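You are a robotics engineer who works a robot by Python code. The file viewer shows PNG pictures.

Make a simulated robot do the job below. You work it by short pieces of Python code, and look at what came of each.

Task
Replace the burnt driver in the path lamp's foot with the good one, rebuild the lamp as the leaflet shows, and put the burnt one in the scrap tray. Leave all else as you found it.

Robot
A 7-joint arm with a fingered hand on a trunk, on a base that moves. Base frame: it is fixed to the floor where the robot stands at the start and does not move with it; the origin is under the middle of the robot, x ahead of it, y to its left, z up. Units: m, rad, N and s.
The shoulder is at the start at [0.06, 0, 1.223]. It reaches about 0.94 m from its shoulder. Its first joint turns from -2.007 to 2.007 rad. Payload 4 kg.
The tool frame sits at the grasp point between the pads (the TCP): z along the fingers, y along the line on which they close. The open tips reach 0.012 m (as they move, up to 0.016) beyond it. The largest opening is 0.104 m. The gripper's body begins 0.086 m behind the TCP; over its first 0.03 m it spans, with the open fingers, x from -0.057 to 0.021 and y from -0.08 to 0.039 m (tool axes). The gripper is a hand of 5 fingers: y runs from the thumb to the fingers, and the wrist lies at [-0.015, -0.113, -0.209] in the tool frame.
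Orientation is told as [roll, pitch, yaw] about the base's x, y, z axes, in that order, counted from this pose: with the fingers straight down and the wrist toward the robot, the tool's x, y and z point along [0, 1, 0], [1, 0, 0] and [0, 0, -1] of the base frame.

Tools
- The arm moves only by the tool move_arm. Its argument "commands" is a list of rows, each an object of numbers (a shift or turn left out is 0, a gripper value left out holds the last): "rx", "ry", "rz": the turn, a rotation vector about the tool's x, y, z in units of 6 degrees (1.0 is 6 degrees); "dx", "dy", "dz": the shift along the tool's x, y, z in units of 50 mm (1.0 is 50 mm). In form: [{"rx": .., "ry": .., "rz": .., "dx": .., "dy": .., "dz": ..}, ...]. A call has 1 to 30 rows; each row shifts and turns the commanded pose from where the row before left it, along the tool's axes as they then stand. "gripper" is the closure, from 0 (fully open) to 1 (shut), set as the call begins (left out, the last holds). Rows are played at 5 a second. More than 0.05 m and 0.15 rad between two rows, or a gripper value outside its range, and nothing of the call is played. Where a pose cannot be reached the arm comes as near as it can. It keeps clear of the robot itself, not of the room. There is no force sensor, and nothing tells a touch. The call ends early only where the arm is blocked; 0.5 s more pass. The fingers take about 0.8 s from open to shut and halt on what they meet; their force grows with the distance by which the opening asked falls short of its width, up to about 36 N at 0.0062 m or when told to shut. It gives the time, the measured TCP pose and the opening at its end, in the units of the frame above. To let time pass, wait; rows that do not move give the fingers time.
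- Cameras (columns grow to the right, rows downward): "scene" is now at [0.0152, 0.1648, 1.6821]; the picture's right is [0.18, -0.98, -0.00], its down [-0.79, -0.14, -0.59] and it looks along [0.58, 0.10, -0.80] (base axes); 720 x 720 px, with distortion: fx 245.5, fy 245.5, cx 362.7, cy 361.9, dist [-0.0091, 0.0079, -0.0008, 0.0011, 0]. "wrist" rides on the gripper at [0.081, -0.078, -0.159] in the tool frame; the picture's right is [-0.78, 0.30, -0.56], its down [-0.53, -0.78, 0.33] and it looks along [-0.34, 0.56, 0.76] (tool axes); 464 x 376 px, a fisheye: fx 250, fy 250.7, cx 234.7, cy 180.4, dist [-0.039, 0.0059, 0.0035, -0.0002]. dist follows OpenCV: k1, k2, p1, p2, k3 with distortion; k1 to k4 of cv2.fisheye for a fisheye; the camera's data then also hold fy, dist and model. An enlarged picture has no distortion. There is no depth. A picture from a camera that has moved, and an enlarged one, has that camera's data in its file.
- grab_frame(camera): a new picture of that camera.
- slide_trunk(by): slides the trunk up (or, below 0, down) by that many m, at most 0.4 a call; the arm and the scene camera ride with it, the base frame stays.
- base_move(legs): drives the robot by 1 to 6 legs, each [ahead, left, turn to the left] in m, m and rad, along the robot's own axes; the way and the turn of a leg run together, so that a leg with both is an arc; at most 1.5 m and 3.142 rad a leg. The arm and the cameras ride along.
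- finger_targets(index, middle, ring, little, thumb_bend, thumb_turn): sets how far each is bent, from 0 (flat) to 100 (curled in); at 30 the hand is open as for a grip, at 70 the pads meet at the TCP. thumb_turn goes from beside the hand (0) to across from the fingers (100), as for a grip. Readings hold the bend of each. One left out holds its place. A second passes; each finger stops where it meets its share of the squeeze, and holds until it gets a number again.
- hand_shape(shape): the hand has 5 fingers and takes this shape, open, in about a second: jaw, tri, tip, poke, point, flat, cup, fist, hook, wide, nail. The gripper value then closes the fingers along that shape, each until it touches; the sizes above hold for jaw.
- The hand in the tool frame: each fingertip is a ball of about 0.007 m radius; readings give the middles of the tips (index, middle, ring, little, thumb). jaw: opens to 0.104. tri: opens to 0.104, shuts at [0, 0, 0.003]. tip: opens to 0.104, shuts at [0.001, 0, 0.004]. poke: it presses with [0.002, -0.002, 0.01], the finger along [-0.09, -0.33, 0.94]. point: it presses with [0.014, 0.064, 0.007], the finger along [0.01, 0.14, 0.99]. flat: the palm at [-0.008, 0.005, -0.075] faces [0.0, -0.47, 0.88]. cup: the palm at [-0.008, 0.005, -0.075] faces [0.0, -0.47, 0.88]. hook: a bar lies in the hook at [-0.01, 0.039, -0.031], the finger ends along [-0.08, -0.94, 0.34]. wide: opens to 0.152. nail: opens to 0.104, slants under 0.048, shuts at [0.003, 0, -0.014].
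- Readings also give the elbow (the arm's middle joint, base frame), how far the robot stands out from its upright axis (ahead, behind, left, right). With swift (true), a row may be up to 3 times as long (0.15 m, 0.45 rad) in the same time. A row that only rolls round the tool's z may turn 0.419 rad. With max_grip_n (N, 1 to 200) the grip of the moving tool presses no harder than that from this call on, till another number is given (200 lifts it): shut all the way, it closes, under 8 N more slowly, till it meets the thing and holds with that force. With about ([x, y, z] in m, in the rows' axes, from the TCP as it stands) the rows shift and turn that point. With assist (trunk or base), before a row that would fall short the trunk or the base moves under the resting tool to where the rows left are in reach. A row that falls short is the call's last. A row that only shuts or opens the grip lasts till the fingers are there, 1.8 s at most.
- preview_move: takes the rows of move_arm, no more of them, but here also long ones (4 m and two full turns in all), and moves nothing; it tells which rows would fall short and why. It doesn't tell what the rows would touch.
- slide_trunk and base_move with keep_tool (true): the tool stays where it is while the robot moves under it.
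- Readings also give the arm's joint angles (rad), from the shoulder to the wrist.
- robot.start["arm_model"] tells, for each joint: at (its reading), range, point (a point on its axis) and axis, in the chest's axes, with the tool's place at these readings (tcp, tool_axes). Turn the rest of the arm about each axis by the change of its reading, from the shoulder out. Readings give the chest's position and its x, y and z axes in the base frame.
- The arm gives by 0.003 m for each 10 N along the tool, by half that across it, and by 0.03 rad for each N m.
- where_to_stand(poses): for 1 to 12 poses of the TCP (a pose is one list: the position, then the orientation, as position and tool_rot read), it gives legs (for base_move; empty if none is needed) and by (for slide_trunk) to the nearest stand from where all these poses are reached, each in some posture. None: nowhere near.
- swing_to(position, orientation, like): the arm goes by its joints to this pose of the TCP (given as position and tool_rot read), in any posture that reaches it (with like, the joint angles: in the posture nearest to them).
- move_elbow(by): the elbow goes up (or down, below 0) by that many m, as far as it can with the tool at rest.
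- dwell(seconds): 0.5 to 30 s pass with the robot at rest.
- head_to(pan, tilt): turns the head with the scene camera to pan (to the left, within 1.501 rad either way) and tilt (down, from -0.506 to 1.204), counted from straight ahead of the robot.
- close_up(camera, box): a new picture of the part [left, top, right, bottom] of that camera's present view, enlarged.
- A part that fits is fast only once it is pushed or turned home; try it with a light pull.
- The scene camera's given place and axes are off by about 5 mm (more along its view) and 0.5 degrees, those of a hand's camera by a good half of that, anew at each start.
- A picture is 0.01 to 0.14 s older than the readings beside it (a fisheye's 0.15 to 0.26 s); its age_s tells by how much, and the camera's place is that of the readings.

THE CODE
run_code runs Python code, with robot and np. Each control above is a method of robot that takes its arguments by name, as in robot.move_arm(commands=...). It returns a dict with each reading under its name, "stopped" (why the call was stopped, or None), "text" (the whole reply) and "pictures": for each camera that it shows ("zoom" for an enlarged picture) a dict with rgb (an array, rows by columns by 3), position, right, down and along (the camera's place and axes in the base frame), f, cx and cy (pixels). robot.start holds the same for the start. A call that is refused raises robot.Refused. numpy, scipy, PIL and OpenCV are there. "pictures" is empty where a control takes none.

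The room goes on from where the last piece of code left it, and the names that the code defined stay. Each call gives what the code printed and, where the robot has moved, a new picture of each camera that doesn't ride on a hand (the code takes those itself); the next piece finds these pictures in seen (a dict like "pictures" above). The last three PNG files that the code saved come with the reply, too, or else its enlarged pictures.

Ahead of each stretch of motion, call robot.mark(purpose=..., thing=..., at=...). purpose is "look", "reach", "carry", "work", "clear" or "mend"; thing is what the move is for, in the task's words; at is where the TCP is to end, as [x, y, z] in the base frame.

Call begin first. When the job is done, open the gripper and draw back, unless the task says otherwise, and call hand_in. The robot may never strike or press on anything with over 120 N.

Request:
begin()

```text
The code runs in /workdir/runs/start0.
time_s: 0.0
position: [0.3376, -0.3087, 0.9751]
tool_rot: [0.001, 0.001, 0.0]
opening: 0.1037
shape: jaw
bend: [30.0, 30.0, 30.0, 30.0, 30.0, 97.0]
fingertips: [[0.0053, 0.059, 0.0032], [-0.0113, 0.0593, 0.0045], [-0.0283, 0.0587, -0.0002], [-0.0433, 0.0568, -0.0189], [-0.0001, -0.0586, 0.0013]]
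joint angles: [1.576, 0.742, 0.562, 2.047, 0.916, 0.283, -2.056]
elbow: [0.0591, -0.2356, 1.4811]
trunk travel left (down, up): [-0.803, 0.187]
robot x, y, heading: [-0.0014, 0.0018, 0.002]
stands out: [0.414, 0.276, 0.276, 0.38]
chest position: [-0.0, -0.0005, 1.2227]
chest axes: [[1.0, 0.0, -0.0004], [0.0, 1.0, 0.0008], [0.0004, -0.0008, 1.0]]
head pan, tilt: [0.176, 0.935]
at 0 s; pictures: scene
```

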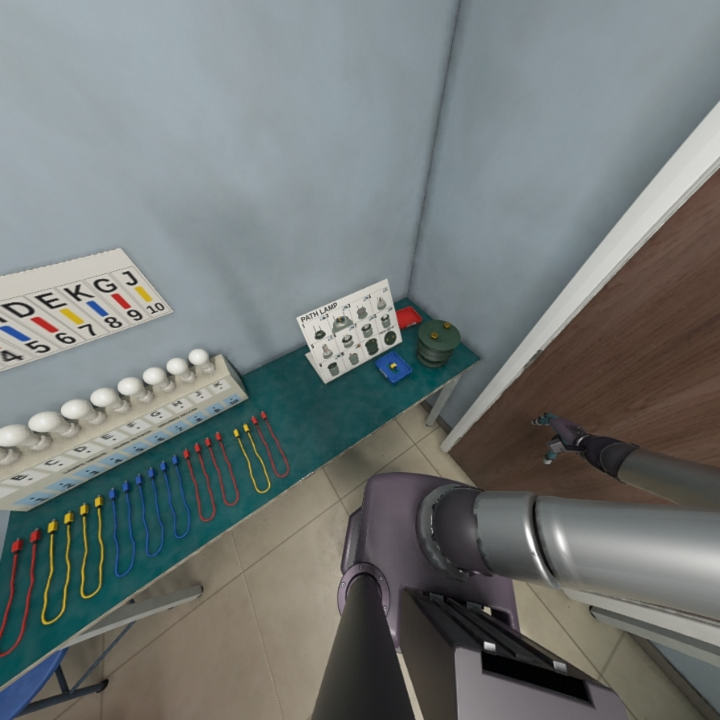

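```python
from PIL import Image
import cv2, json
print(robot.start.keys())
print(robot.start['arm_model'])
def save(p,name,scale=1):
    im=Image.fromarray(p['rgb'])
    if scale!=1: im=im.resize((int(im.width*scale),int(im.height*scale)),Image.LANCZOS)
    im.save(name)
r=robot.close_up(camera='scene',box=[290,270,410,390]); p1=r['pictures']['zoom']; save(p1,'a.png')
print({k:v for k,v in p1.items() if k!='rgb'},p1['rgb'].shape)
r=robot.close_up(camera='scene',box=[365,285,485,405]); p2=r['pictures']['zoom']; save(p2,'b.png')
r=robot.grab_frame(camera='wrist'); print(r['text']); save(r['pictures']['wrist'],'c.png',2)
```

```text
dict_keys(['stopped', 'text', 'time_s', 'position', 'tool_rot', 'opening', 'shape', 'bend', 'fingertips', 'joint angles', 'elbow', 'trunk travel left (down, up)', 'robot x, y, heading', 'stands out', 'chest position', 'chest axes', 'head pan, tilt', 'pictures', 'arm_model'])
{'at': [1.57551, 0.74176, 0.56182, 2.04675, 0.9163, 0.28344, -2.05652], 'range': [[-1.95477, 1.95477], [-0.31416, 2.70526], [-2.56563, 2.56563], [0.03491, 2.6529], [-2.86234, 2.86234], [-2.00713, 2.00713], [-3.00197, 3.00197]], 'point': [[0.0595, 0.0008, -0.0999], [0.0595, 0.0009, 0.0001], [0.0591, -0.0699, 0.0776], [0.0582, -0.2353, 0.2584], [0.1112, -0.2631, 0.1637], [0.2237, -0.3221, -0.0376], [0.2658, -0.3222, -0.0935]], 'axis': [[0.0004, -0.0008, -1.0], [1.0, -0.0048, 0.0004], [-0.0036, -0.675, 0.7378], [0.848, 0.389, 0.36], [0.4728, -0.248, -0.8456], [0.7064, -0.467, 0.5319], [0.6012, -0.0008, -0.7991]], 'slides': [False, False, False, False, False, False, False], 'tcp': [0.337, -0.3073, -0.2469], 'tool_axes': [[0.0006, 1.0, -0.0006], [1.0, -0.0006, -0.0008], [-0.0008, -0.0006, -1.0]]}
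{'position': array([0.0152, 0.1648, 1.6821]), 'right': array([ 1.754e-01, -9.845e-01, -8.000e-04]), 'down': array([-0.7925, -0.1407, -0.5934]), 'along': array([ 0.5841,  0.1047, -0.8049]), 'f': 1470.6, 'cx': 436.6, 'cy': 551.2, 'age_s': 0.028} (720, 720, 3)
taken
at 0 s; pictures: a.png, b.png, c.png
```

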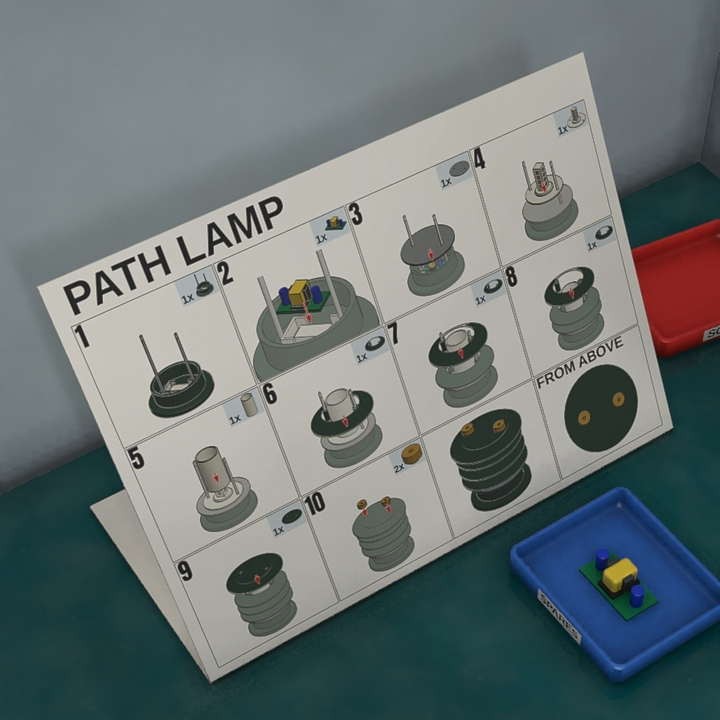

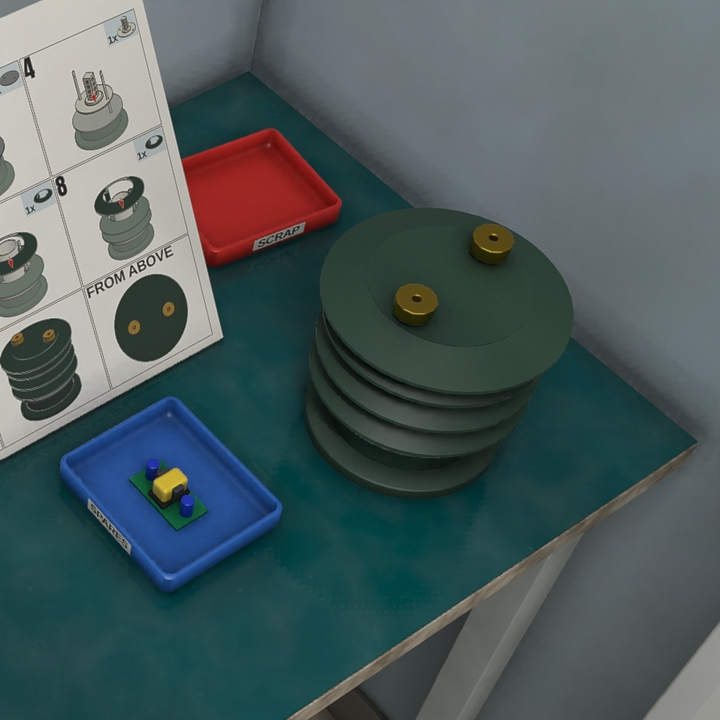

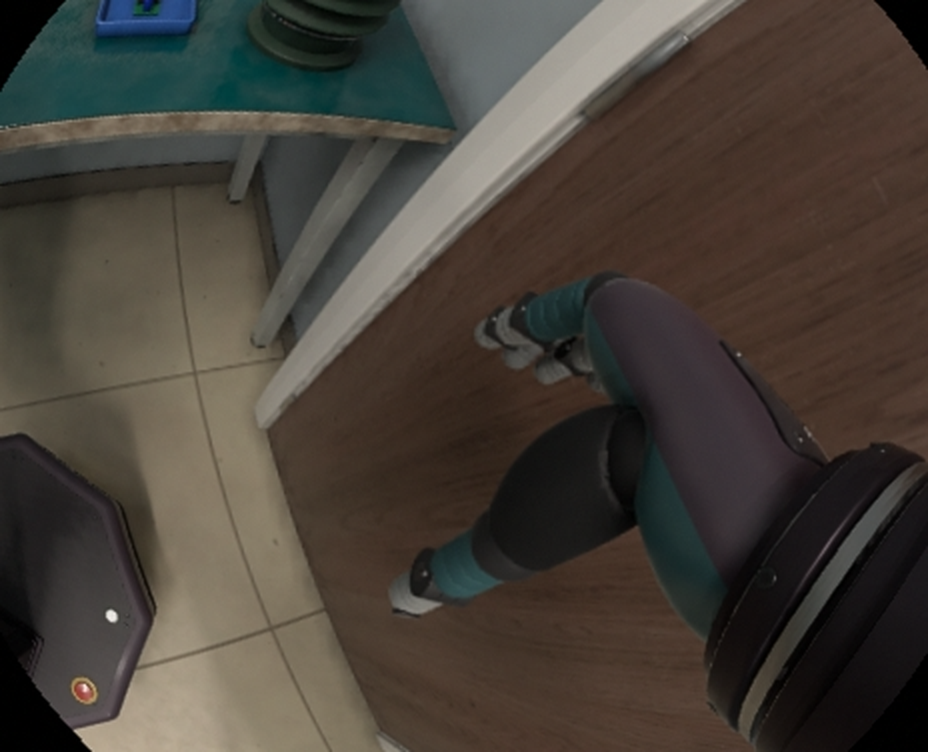

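```python
r=robot.close_up(camera='scene',box=[300,295,360,355]); save(r['pictures']['zoom'],'a.png',1.4)
r=robot.close_up(camera='scene',box=[345,280,405,340]); save(r['pictures']['zoom'],'b.png',1.4)
r=robot.close_up(camera='scene',box=[320,322,405,385]); save(r['pictures']['zoom'],'c.png',1.6)
print(robot.start['pictures']['scene'].keys())
```

```text
dict_keys(['position', 'right', 'down', 'along', 'f', 'cx', 'cy', 'fy', 'dist', 'model', 'age_s', 'rgb'])
at 0 s; pictures: a.png, b.png, c.png
```

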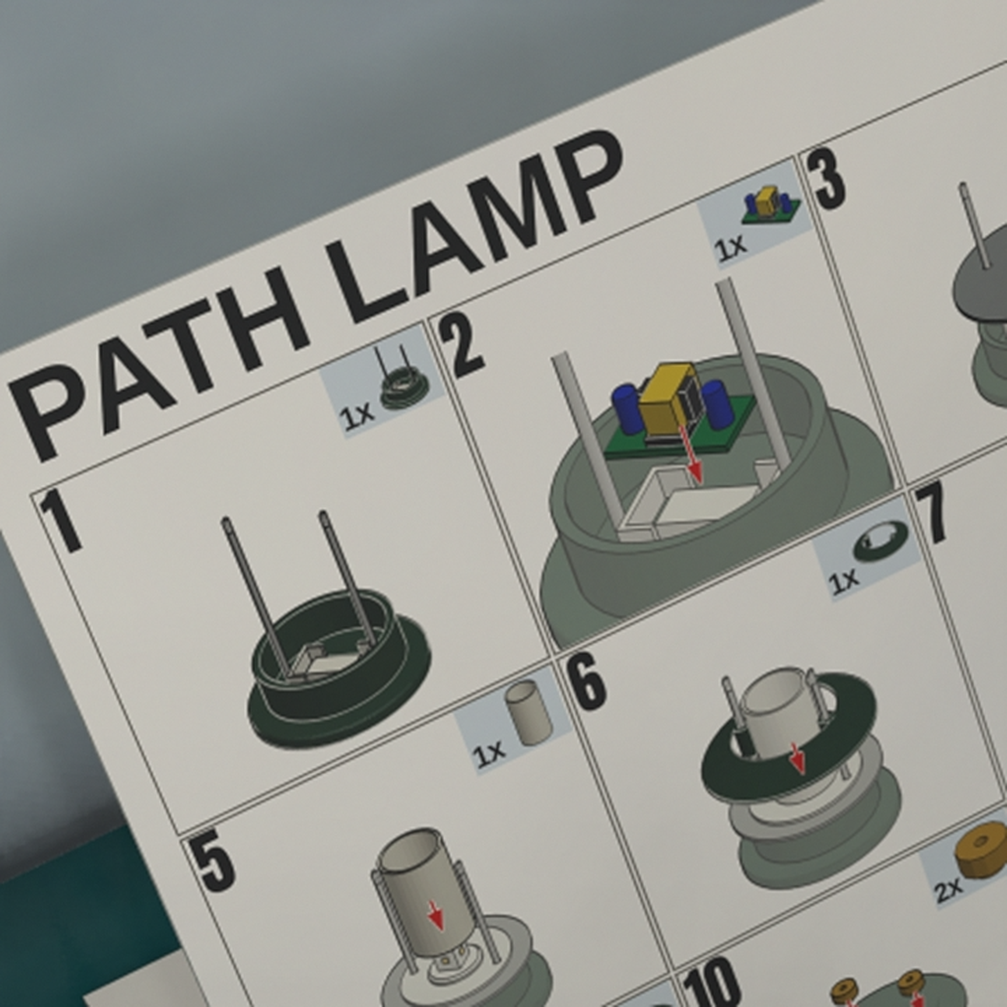

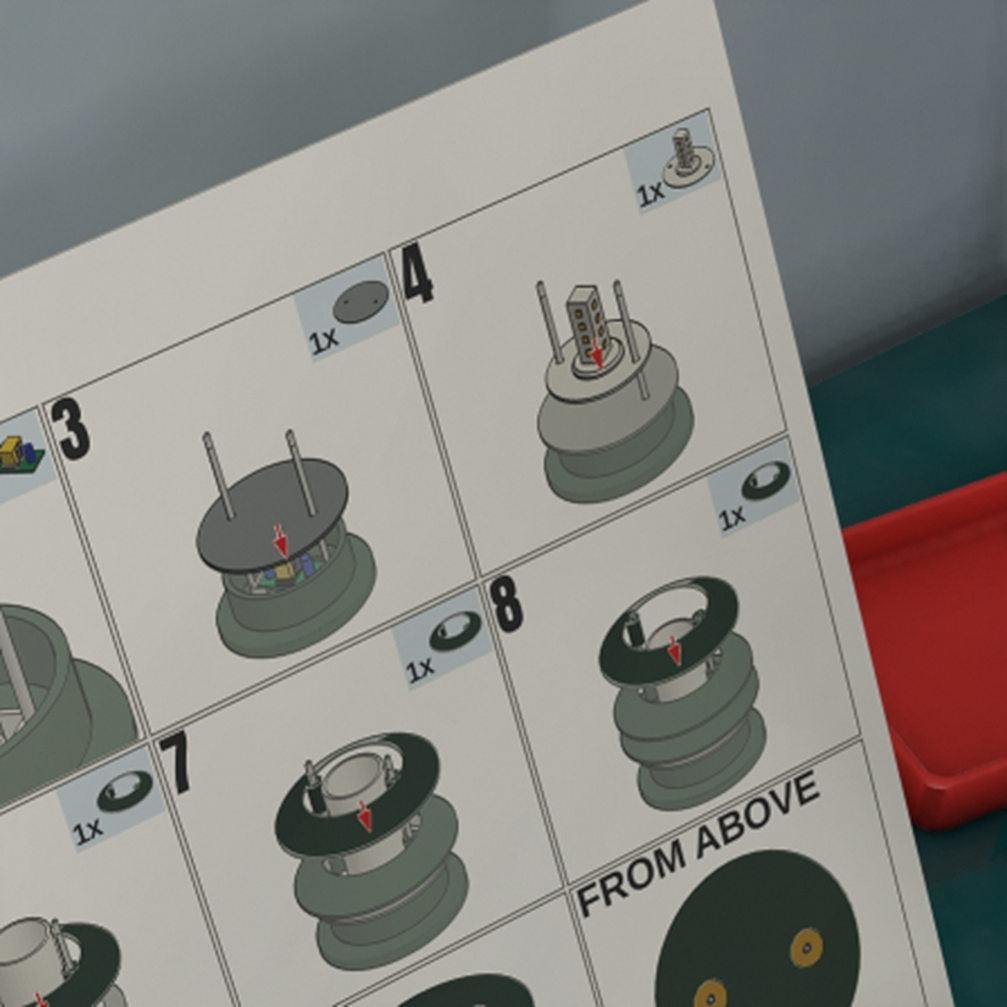

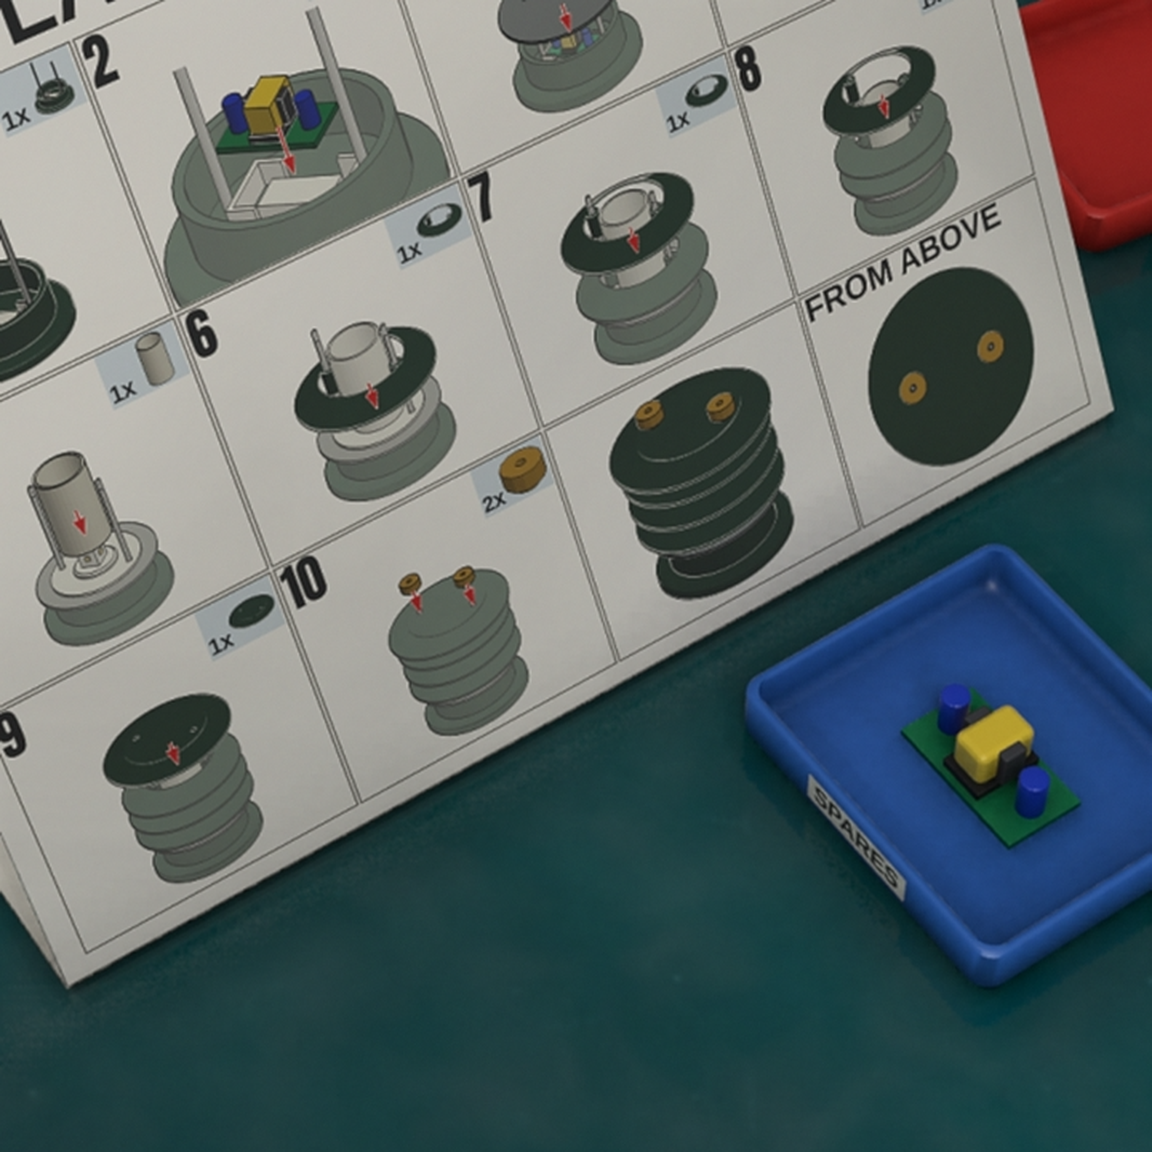

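```python
from scipy.spatial.transform import Rotation as Rot
from scipy.optimize import least_squares
np.set_printoptions(precision=4,suppress=True)
def Rc(p): return np.array([p['right'],p['down'],p['along']],float).T
def ray(p,uv):
    uv=np.array(uv,float).reshape(-1,1,2)
    K=np.array([[p['f'],0,p['cx']],[0,p.get('fy',p['f']),p['cy']],[0,0,1.]])
    if 'dist' in p and p.get('model')=='fisheye':
        n=cv2.fisheye.undistortPoints(uv,K,np.array(p['dist'],float)[:4])
    elif 'dist' in p:
        n=cv2.undistortPoints(uv,K,np.array(p['dist'],float))
    else:
        n=cv2.undistortPoints(uv,K,None)
    n=n.reshape(-1,2); d=np.c_[n,np.ones(len(n))]@Rc(p).T
    d/=np.linalg.norm(d,axis=1)[:,None]
    return d[0] if len(d)==1 else d
def proj(p,X):
    X=np.array(X,float).reshape(-1,3); c=(X-np.array(p['position']))@Rc(p)
    K=np.array([[p['f'],0,p['cx']],[0,p.get('fy',p['f']),p['cy']],[0,0,1.]])
    if 'dist' in p and p.get('model')=='fisheye':
        u=cv2.fisheye.projectPoints(c.reshape(-1,1,3),np.zeros(3),np.zeros(3),K,np.array(p['dist'],float)[:4])[0]
    else:
        u=cv2.projectPoints(c,np.zeros(3),np.zeros(3),K,np.array(p['dist'],float) if 'dist' in p else None)[0]
    u=u.reshape(-1,2); return u[0] if len(u)==1 else u
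def onz(p,uv,z):
    d=ray(p,uv); o=np.array(p['position'])
    if d.ndim==1: return o+d*(z-o[2])/d[2]
    return o+d*((z-o[2])/d[:,2])[:,None]
def tri(obs):
    A=np.zeros((3,3));b=np.zeros(3)
    for p,uv in obs:
        d=ray(p,uv);M=np.eye(3)-np.outer(d,d);A+=M;b+=M@np.array(p['position'])
    X=np.linalg.solve(A,b)
    return X,[float(np.linalg.norm(np.cross(X-np.array(p['position']),ray(p,uv)))) for p,uv in obs]
S0=robot.start['pictures']['scene']
W0=robot.grab_frame(camera='wrist')['pictures']['wrist']
print({k:v for k,v in W0.items() if k!='rgb'}, S0['model'])
print('corner',tri([(p2,(696,441)),(W0,(455/2,129/2))]))
print('tray corner',tri([(p2,(170,585)),(W0,(98/2,28/2))]))
r=robot.close_up(camera='wrist',box=[30,0,250,180]); wz=r['pictures']['zoom']; save(wz,'a.png',1.5); print(wz['rgb'].shape,{k:v for k,v in wz.items() if k!='rgb'})
```

```text
{'position': array([ 0.2603, -0.2281,  1.1355]), 'right': array([ 0.2962, -0.777 ,  0.5554]), 'down': array([-0.7775, -0.5338, -0.3324]), 'along': array([ 0.5547, -0.3334, -0.7622]), 'f': 250.0, 'cx': 234.7, 'cy': 180.4, 'fy': 250.7, 'dist': array([-0.039 ,  0.0059,  0.0035, -0.0002]), 'model': 'fisheye', 'age_s': 0.156} radial
corner (array([ 0.7733, -0.2477,  0.7967]), [0.003862666666125852, 0.003862666666125868])
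tray corner (array([0.5677, 0.1333, 0.8128]), [0.0038018421363296634, 0.0038018421363296795])
(464, 464, 3) {'position': array([ 0.2603, -0.2281,  1.1355]), 'right': array([ 0.2962, -0.777 ,  0.5554]), 'down': array([-0.7775, -0.5338, -0.3324]), 'along': array([ 0.5547, -0.3334, -0.7622]), 'f': 208.9, 'cx': 447.8, 'cy': 447.8, 'age_s': 0.156}
at 0 s; pictures: a.png
```

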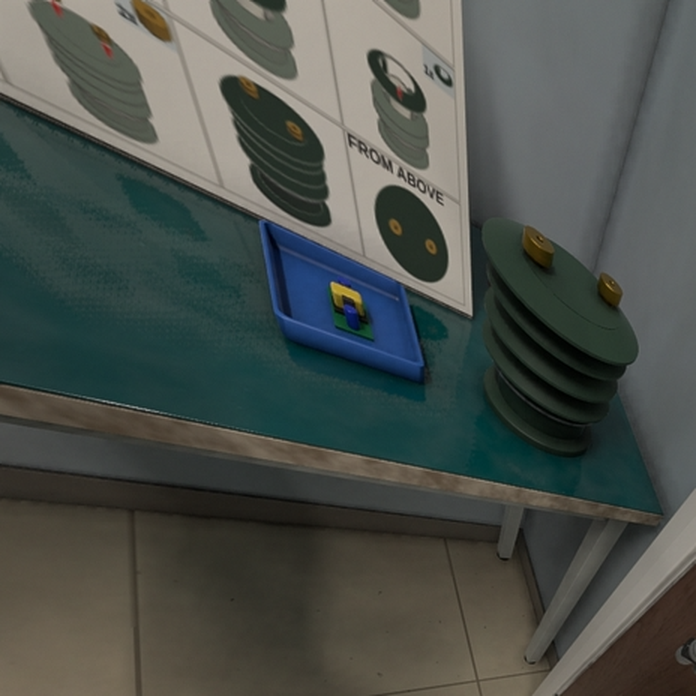

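```python
def W(u,v): return (wz,((u+.5)/1.5-.5,(v+.5)/1.5-.5))
print('nutA',tri([(p2,(416.5,298.5)),W(541,241)]))
print('nutB',tri([(p2,(493,237.5)),W(613,285)]))
print('corner',tri([(p2,(696,441)),W(662,515)]))
print('leaf corner',tri([(p2,(223,338)),W(473,317)]))
print('pcb corner',tri([(p2,(176,530)),W(336,327)]))
print('pcb corner2',tri([(p2,(208,511)),W(374,340)]))
z=0.80
for n,uv in dict(back=(249,71),corner=(696,441),edge=(288,719),sc1=(270,130),sc2=(341,205),sc3=(216,258),leafR=(223,338),sp1=(171,398),sp2=(282,508),sp3=(170,585),sp4=(61,462),footfront=(405,494),footleft=(304,410)).items(): print(n,onz(p2,uv,z))
for n,uv in dict(leafL=(211,682),leafLback=(90,506)).items(): print(n,onz(p1,uv,z))
for n,uv in dict(e1=(0,683),e2=(320,467),back=(245,374),box=(249,397),box2=(222,372),cab=(288,468),cab2=(265,412)).items(): print(n,onz(S0,uv,z))
for n,uv in dict(doorframe=(443,450),door2=(500,497),corner=(425,405)).items(): print(n,onz(S0,uv,0))
save(S0,'a.png',1.8)
```

```text
nutA (array([ 0.7206, -0.0011,  0.9664]), [0.005286573759464812, 0.00528657375946498])
nutB (array([ 0.787 , -0.0532,  0.9664]), [0.005818913795960977, 0.005818913795961254])
corner (array([ 0.775 , -0.2485,  0.7945]), [0.0036486632110659598, 0.003648663211065936])
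leaf corner (array([0.8097, 0.1134, 0.8049]), [0.005560874422470761, 0.0055608744224706005])
pcb corner (array([0.6195, 0.1333, 0.8047]), [0.003822243355022743, 0.003822243355022335])
pcb corner2 (array([0.6397, 0.112 , 0.8058]), [0.0042080386320177, 0.004208038632017747])
back [1.1391 0.1189 0.8   ]
corner [ 0.7669 -0.2425  0.8   ]
edge [0.4819 0.0467 0.8   ]
sc1 [1.0608 0.0947 0.8   ]
sc2 [0.9756 0.029  0.8   ]
sc3 [0.8943 0.1288 0.8   ]
leafR [0.8074 0.116  0.8   ]
sp1 [0.7393 0.1503 0.8   ]
sp2 [0.651  0.0604 0.8   ]
sp3 [0.5714 0.1339 0.8   ]
sp4 [0.664  0.2247 0.8   ]
footfront [ 0.6793 -0.0276  0.8   ]
footleft [0.7453 0.0491 0.8   ]
leafL [0.5158 0.415  0.8   ]
leafLback [0.6513 0.5473 0.8   ]
e1 [-0.3528  0.9145  0.8   ]
e2 [0.1927 0.3448 0.8   ]
back [0.5022 0.7691 0.8   ]
box [0.4006 0.7022 0.8   ]
box2 [0.4942 0.8728 0.8   ]
cab [0.1702 0.4509 0.8   ]
cab2 [0.3503 0.6115 0.8   ]
doorframe [ 0.604  -0.2781  0.    ]
door2 [ 0.3787 -0.6134  0.    ]
corner [ 0.9204 -0.1494  0.    ]
at 0 s; pictures: a.png
```

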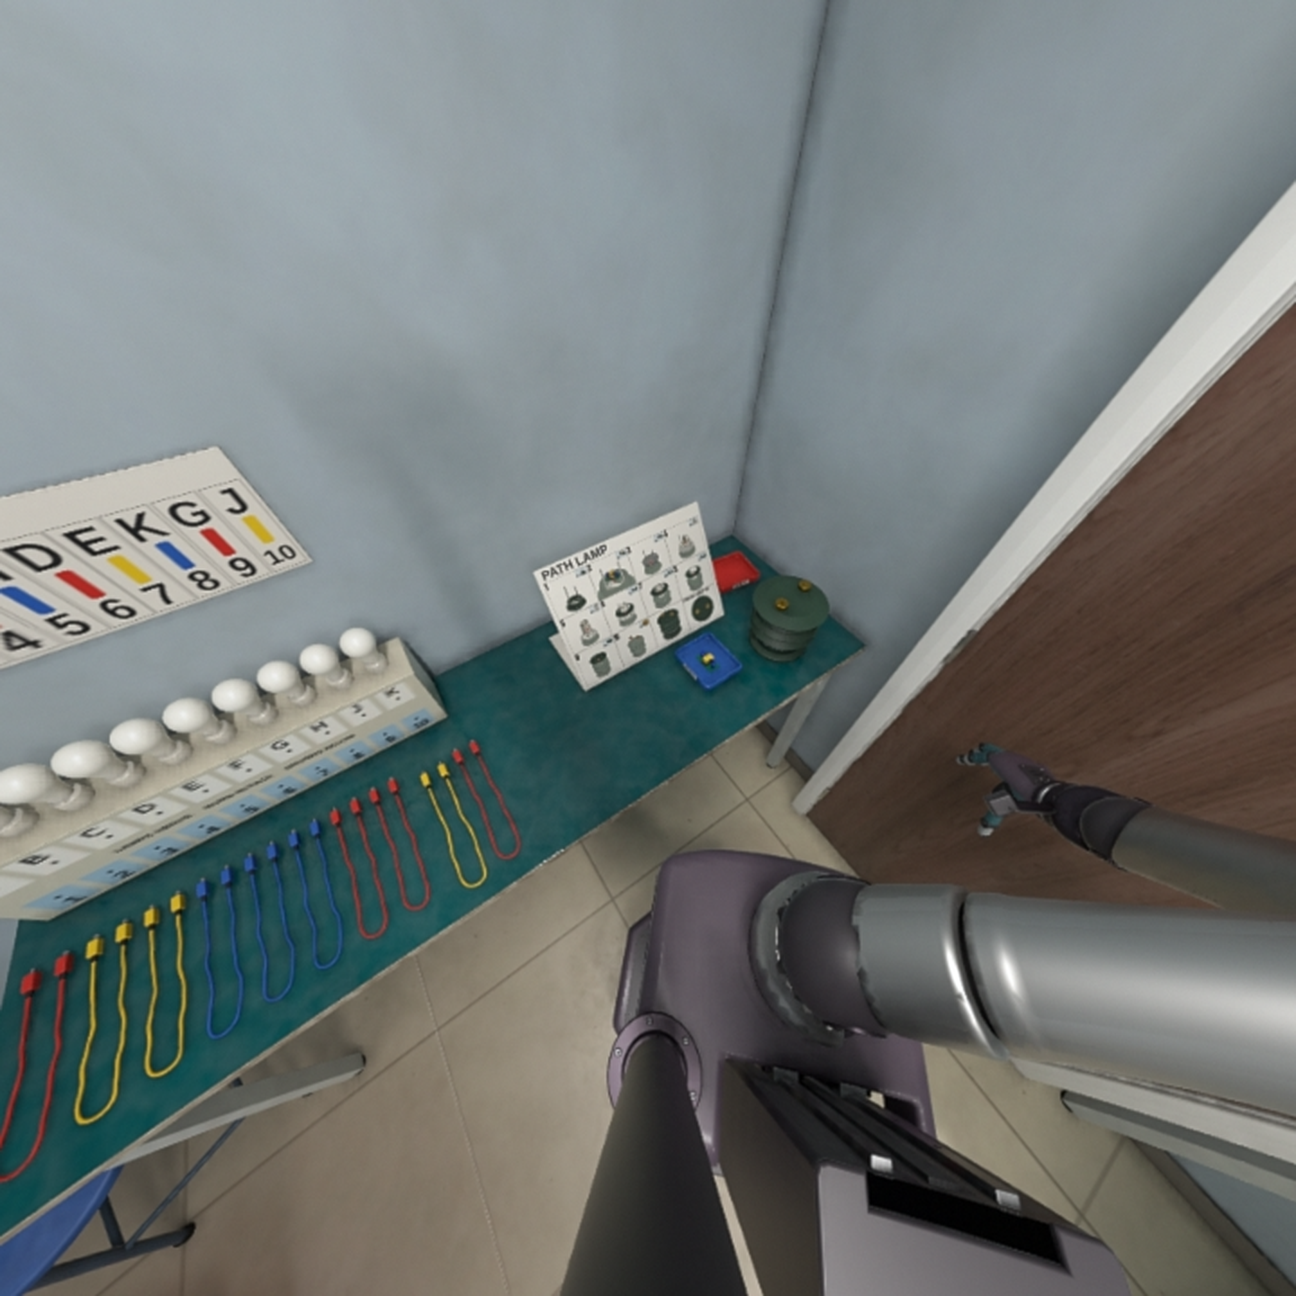

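```python
r=robot.close_up(camera='scene',box=[410,312,470,372]); p3=r['pictures']['zoom']; save(p3,'a.png',1.5)
print({k:v for k,v in p3.items() if k!='rgb'})
r=robot.close_up(camera='wrist',box=[110,0,220,70]); wz2=r['pictures']['zoom']; save(wz2,'b.png',2.4); print(wz2['rgb'].shape,{k:v for k,v in wz2.items() if k!='rgb'})
def fitcirc(P):
    P=np.array(P)[:,:2];A=np.c_[2*P,np.ones(len(P))];s=np.linalg.lstsq(A,(P**2).sum(1),rcond=None)[0];r=np.sqrt(s[2]+s[0]**2+s[1]**2)
    return s[:2],r,np.linalg.norm(P-s[:2],axis=1)-r
pts=[(321,272),(430,207),(574,315),(480,393),(360,350),(540,377),(360,222),(540,250)]
for z in (0.93,0.94,0.95): print(z,fitcirc(onz(p2,pts,z)))
print(onz(p2,(416.5,298.5),0.966),onz(p2,(493,237.5),0.966))
```

```text
{'position': array([0.0152, 0.1648, 1.6821]), 'right': array([ 0.1754, -0.9845, -0.0008]), 'down': array([-0.7925, -0.1407, -0.5934]), 'along': array([ 0.5841,  0.1047, -0.8049]), 'f': 2945.1, 'cx': -567.6, 'cy': 598.3, 'age_s': 0.028}
(464, 464, 3) {'position': array([ 0.2603, -0.2281,  1.1355]), 'right': array([ 0.2962, -0.777 ,  0.5554]), 'down': array([-0.7775, -0.5338, -0.3324]), 'along': array([ 0.5547, -0.3334, -0.7622]), 'f': 711.1, 'cx': 509.1, 'cy': 768.4, 'age_s': 0.156}
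0.93 (array([ 0.7571, -0.0264]), np.float64(0.08643827789231434), array([ 0.0007,  0.0004, -0.001 ,  0.0009, -0.0022,  0.0013,  0.0005,
       -0.0007]))
0.94 (array([ 0.7473, -0.0238]), np.float64(0.08528898553900434), array([ 0.0007,  0.0004, -0.001 ,  0.0009, -0.0022,  0.0013,  0.0005,
       -0.0007]))
0.95 (array([ 0.7374, -0.0213]), np.float64(0.0841396931856915), array([ 0.0007,  0.0004, -0.0009,  0.0009, -0.0021,  0.0013,  0.0005,
       -0.0007]))
[0.715  0.0026 0.966 ] [ 0.7811 -0.0484  0.966 ]
at 0 s; pictures: a.png, b.png
```

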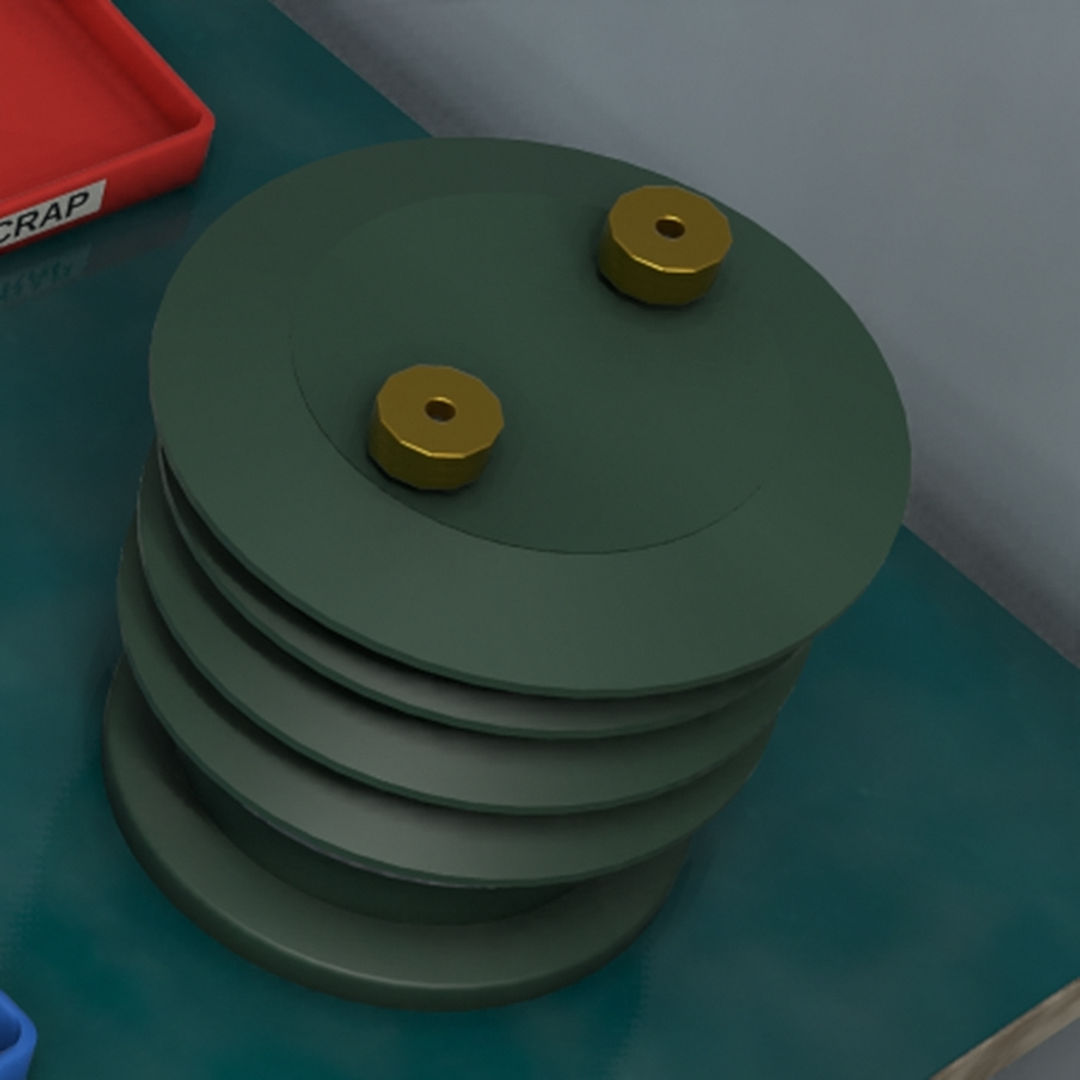

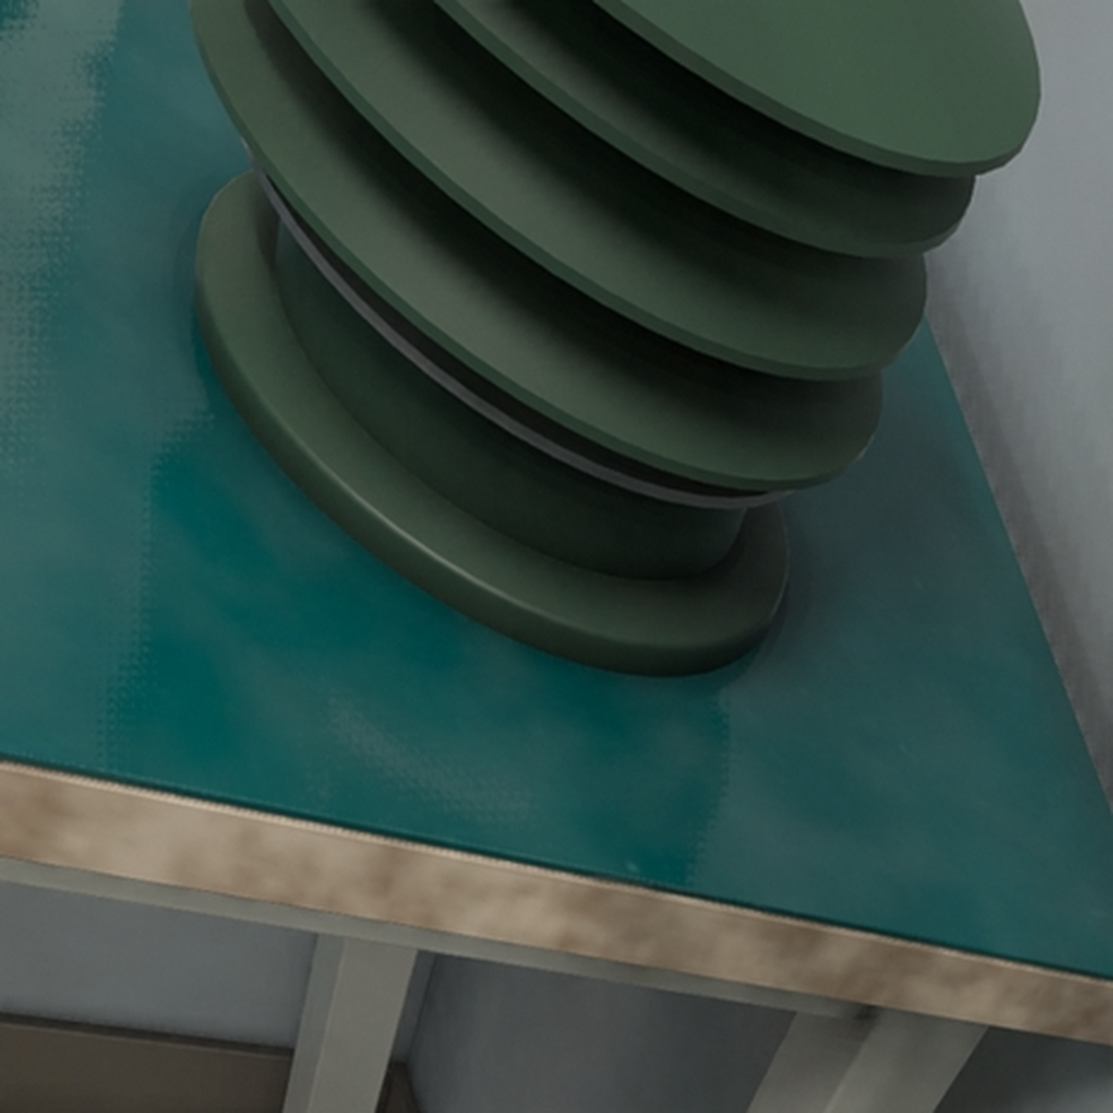

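```python
def sc(pts,s): return (np.array(pts,float)+.5)/s-.5
# scene (1.5x) and wrist (2.4x) hand-picked points on the lower edges of the rims
Sx={'roof':[(163,437),(250,568),(400,662),(590,696),(750,668),(870,575),(911,460)],
'l3':[(200,540),(300,652),(420,713),(580,739),(720,712),(790,664)],
'l2':[(145,550),(220,672),(340,765),(550,815),(690,789),(770,722)],
'l1':[(122,625),(200,745),(320,838),(510,885),(650,860),(745,780)],
'foot':[(110,760),(200,915),(320,988),(460,1011),(580,986),(660,910)]}
Wx={'roof':[(594,0),(700,69),(830,140),(950,176),(1010,160)],
'l3':[(433,0),(560,103),(700,195),(880,257),(950,238)],
'l2':[(268,0),(400,150),(600,300),(820,380),(900,358)],
'l1':[(200,70),(300,225),(500,387),(770,491),(850,465)],
'plate':[(260,182),(340,299),(480,412),(600,476),(720,508),(790,494)],
'wall':[(285,325),(380,455),(520,553),(660,578),(730,555)],
'foot':[(210,350),(330,510),(500,630),(665,677),(750,652)]}
def fitco(p,D,s,z0=0.80):
    names=list(D)
    def res(x):
        o=[]
        for i,n in enumerate(names):
            z=x[2+2*i];r=x[3+2*i]
            P=onz(p,sc(D[n],s),z);o+=list(np.linalg.norm(P[:,:2]-x[:2],axis=1)-r)
            if n=='foot':o.append(100*(z-z0))
        return o
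    x=least_squares(res,[.75,-.025]+[.87,.08]*len(names))
    print(x.x[:2],np.std(x.fun));
    for i,n in enumerate(names):print(n,x.x[2+2*i:4+2*i])
fitco(p3,Sx,1.5);fitco(wz2,Wx,2.4)
r=robot.close_up(camera='scene',box=[520,395,610,485]); save(r['pictures']['zoom'],'a.png',1.5)
r=robot.close_up(camera='wrist',box=[180,110,400,330]); save(r['pictures']['zoom'],'b.png',2.2)
```

```text
[ 0.7483 -0.0247] 0.0009775638832919245
roof [0.9348 0.084 ]
l3 [0.9133 0.0777]
l2 [0.8877 0.0788]
l1 [0.8609 0.0787]
foot [0.8    0.0722]
[-0.8503 -0.6754] 0.006828986997900976
roof [1.1355 1.1973]
l3 [1.6213 0.1829]
l2 [1.6842 0.1825]
l1 [1.75   0.1804]
plate [1.7799 0.1584]
wall [1.1355 1.1973]
foot [0.8    1.6845]
at 0 s; pictures: a.png, b.png
```

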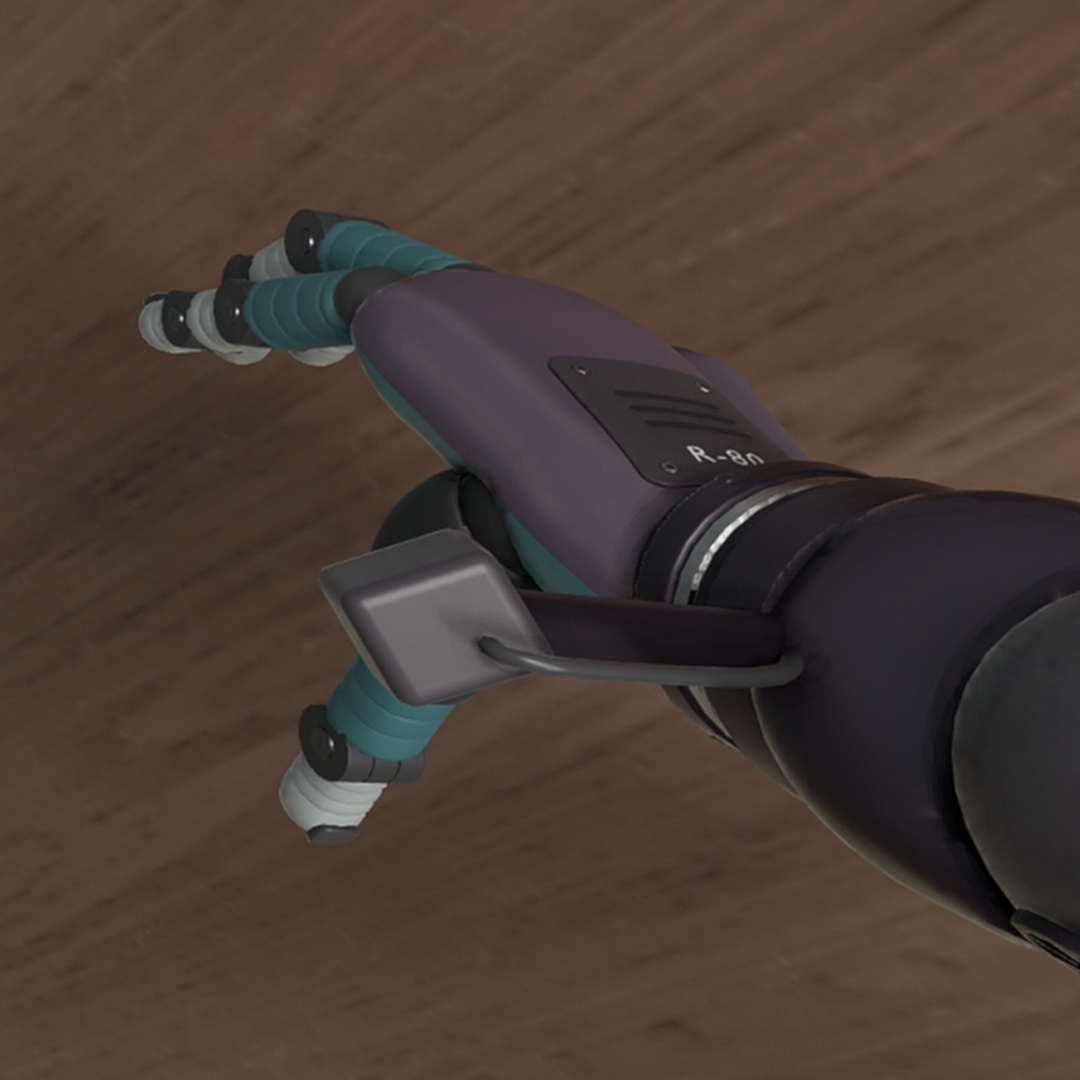

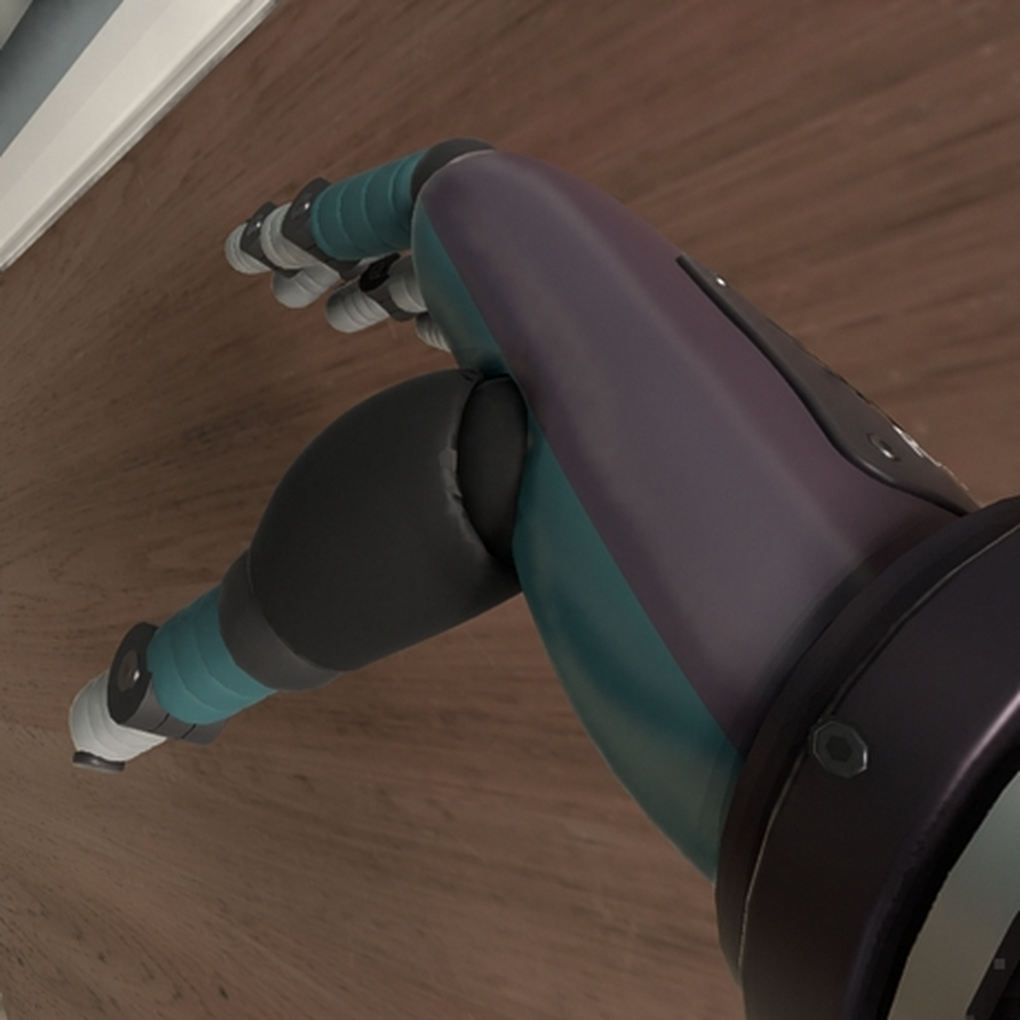

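```python
def fitco(p,D,s,init,z0=0.80):
    names=list(D)
    def res(x):
        o=[]
        for i,n in enumerate(names):
            z=x[2+2*i];r=x[3+2*i]
            P=onz(p,sc(D[n],s),z);o+=list((np.linalg.norm(P[:,:2]-x[:2],axis=1)-r)/(p['position'][2]-z)*0.25)
            if n=='foot':o.append(100*(z-z0))
        return o
    x=least_squares(res,[.755,-.03]+sum([list(init[n]) for n in names],[]),bounds=([.7,-.1]+[.7,.03]*len(names),[.8,.05]+[1,.1]*len(names)))
    print(x.x[:2],np.std(x.fun));
    for i,n in enumerate(names):print(n,x.x[2+2*i:4+2*i])
fitco(wz2,Wx,2.4,dict(roof=(.935,.084),l3=(.913,.078),l2=(.888,.078),l1=(.861,.078),plate=(.845,.07),wall=(.81,.055),foot=(.8,.072)))
AM=robot.start['arm_model']
q0=np.array(AM['at']);QL=np.array(AM['range']);JP=np.array(AM['point']);JA=np.array(AM['axis']);JA/=np.linalg.norm(JA,axis=1)[:,None]
def fk(q):
    R=np.eye(3);t=np.zeros(3);pts=[]
    for i in range(7):
        pts.append(R@JP[i]+t)
        Ri=Rot.from_rotvec(JA[i]*(q[i]-q0[i])).as_matrix();ti=JP[i]-Ri@JP[i]
        t=R@ti+t;R=R@Ri
    return R@np.array(AM['tcp'])+t,R@np.array(AM['tool_axes']).T,np.array(pts)
print(fk(np.zeros(7)))
print(fk(q0))
```

```text
[ 0.7605 -0.027 ] 0.000700046747889942
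roof [0.9388 0.0878]
l3 [0.9166 0.082 ]
l2 [0.8882 0.0819]
l1 [0.8587 0.0811]
plate [0.8452 0.0712]
wall [0.8111 0.0587]
foot [0.8    0.0752]
(array([0.0942, 0.0167, 0.9355]), array([[ 0.0002, -0.7989,  0.6015],
       [ 1.    ,  0.0006,  0.0005],
       [-0.0008,  0.6015,  0.7989]]), array([[ 0.0595,  0.0008, -0.0999],
       [ 0.0594,  0.0009,  0.0001],
       [ 0.0593,  0.001 ,  0.1051],
       [ 0.0592,  0.0011,  0.3501],
       [ 0.0591,  0.0013,  0.4621],
       [ 0.059 ,  0.0014,  0.7002],
       [ 0.059 ,  0.0015,  0.7702]]))
(array([ 0.337 , -0.3073, -0.2469]), array([[ 0.0006,  1.    , -0.0008],
       [ 1.    , -0.0006, -0.0006],
       [-0.0006, -0.0008, -1.    ]]), array([[ 0.0595,  0.0008, -0.0999],
       [ 0.0595,  0.0009,  0.0001],
       [ 0.0591, -0.0699,  0.0776],
       [ 0.0582, -0.2353,  0.2584],
       [ 0.1112, -0.2631,  0.1637],
       [ 0.2237, -0.3221, -0.0376],
       [ 0.2658, -0.3222, -0.0935]]))
at 0 s; pictures: none, as the robot has not moved
```

```python
TH=np.radians(44.3); C0=np.array([0.770,-0.245,0]); RT=Rot.from_euler('z',TH).as_matrix()
def T(P): return (np.array(P,float)-C0)@RT
def B(P): return np.array(P,float)@RT.T+C0
print('frame bottom',T(onz(S0,(442,448),0)),T(onz(W0,(131,214),0)))
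print('door bottom',T(onz(S0,(448,452),0)),T(onz(S0,(478,484),0)),T(onz(W0,(136,214),0)),T(onz(W0,(189,365),0)))
print('leg',T(onz(S0,(429,425),0)),T(onz(W0,(131,172),0)))
print('skirt',T(onz(W0,(141,178),0)),T(onz(W0,(126,92),0)))
print('edge',T(onz(S0,(0,683),.8)),T(onz(S0,(320,467),.8)),T(onz(p2,(696,441),.8)),T(onz(p2,(249,71),.8)))
print('lamp',T([.754,-.026,.8]),'robot',T([0,0,0]))
for n,uv in dict(sc1=(270,130),sc2=(341,205),sc3=(216,258),sp1=(171,398),sp2=(282,508),sp3=(170,585),sp4=(61,462)).items(): print(n,T(onz(p2,uv,.815)))
print('leaf',T(onz(p1,(211,682),.8)),T(onz(p1,(673,428),.8)),T(onz(p1,(90,506),.8)))
for z in (1.0,1.05,1.1): print('leaf top',T(onz(p1,(37,286),z)),T(onz(p1,(583,53),z)))
print('cables',T(onz(S0,(289,470),.8)),T(onz(S0,(266,413),.8)),T(onz(S0,(249,397),.8)),T(onz(S0,(245,374),.8)))
r=robot.close_up(camera='scene',box=[400,330,720,650]); save(r['pictures']['zoom'],'a.png',1.5)
```

```text
frame bottom [-0.1285  0.0883  0.    ] [-0.1623  0.0872  0.    ]
door bottom [-0.1703  0.0741  0.    ] [-0.4145  0.0628 -0.    ] [-0.1676  0.0631  0.    ] [-0.9546  0.0927  0.    ]
leg [0.0411 0.0479 0.    ] [0.0391 0.0341 0.    ]
skirt [ 0.0002 -0.0098 -0.    ] [ 0.5266 -0.0261  0.    ]
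edge [0.0062 1.6141 0.8   ] [-0.0013  0.8253  0.8   ] [-0.0005  0.004   0.8   ] [0.5183 0.0027 0.8   ]
lamp [0.1415 0.1679 0.8   ] robot [-0.38    0.7131  0.    ]
sc1 [0.4335 0.0533 0.815 ]
sc2 [0.3284 0.0656 0.815 ]
sc3 [0.3398 0.1916 0.815 ]
sp1 [0.2455 0.3132 0.815 ]
sp2 [0.1216 0.3105 0.815 ]
sp3 [0.1161 0.4168 0.815 ]
sp4 [0.2436 0.4171 0.815 ]
leaf [0.279  0.6499 0.8   ] [0.2792 0.232  0.8   ] [0.4684 0.65   0.8   ]
leaf top [0.4928 0.6348 1.    ] [0.4921 0.1781 1.    ]
leaf top [0.4381 0.6484 1.05  ] [0.4374 0.2252 1.05  ]
leaf top [0.3834 0.662  1.1   ] [0.3827 0.2723 1.1   ]
cables [0.049  0.9168 0.8   ] [0.2916 0.9045 0.8   ] [0.3972 0.9359 0.8   ] [0.5166 0.9128 0.8   ]
at 0 s; pictures: a.png
```

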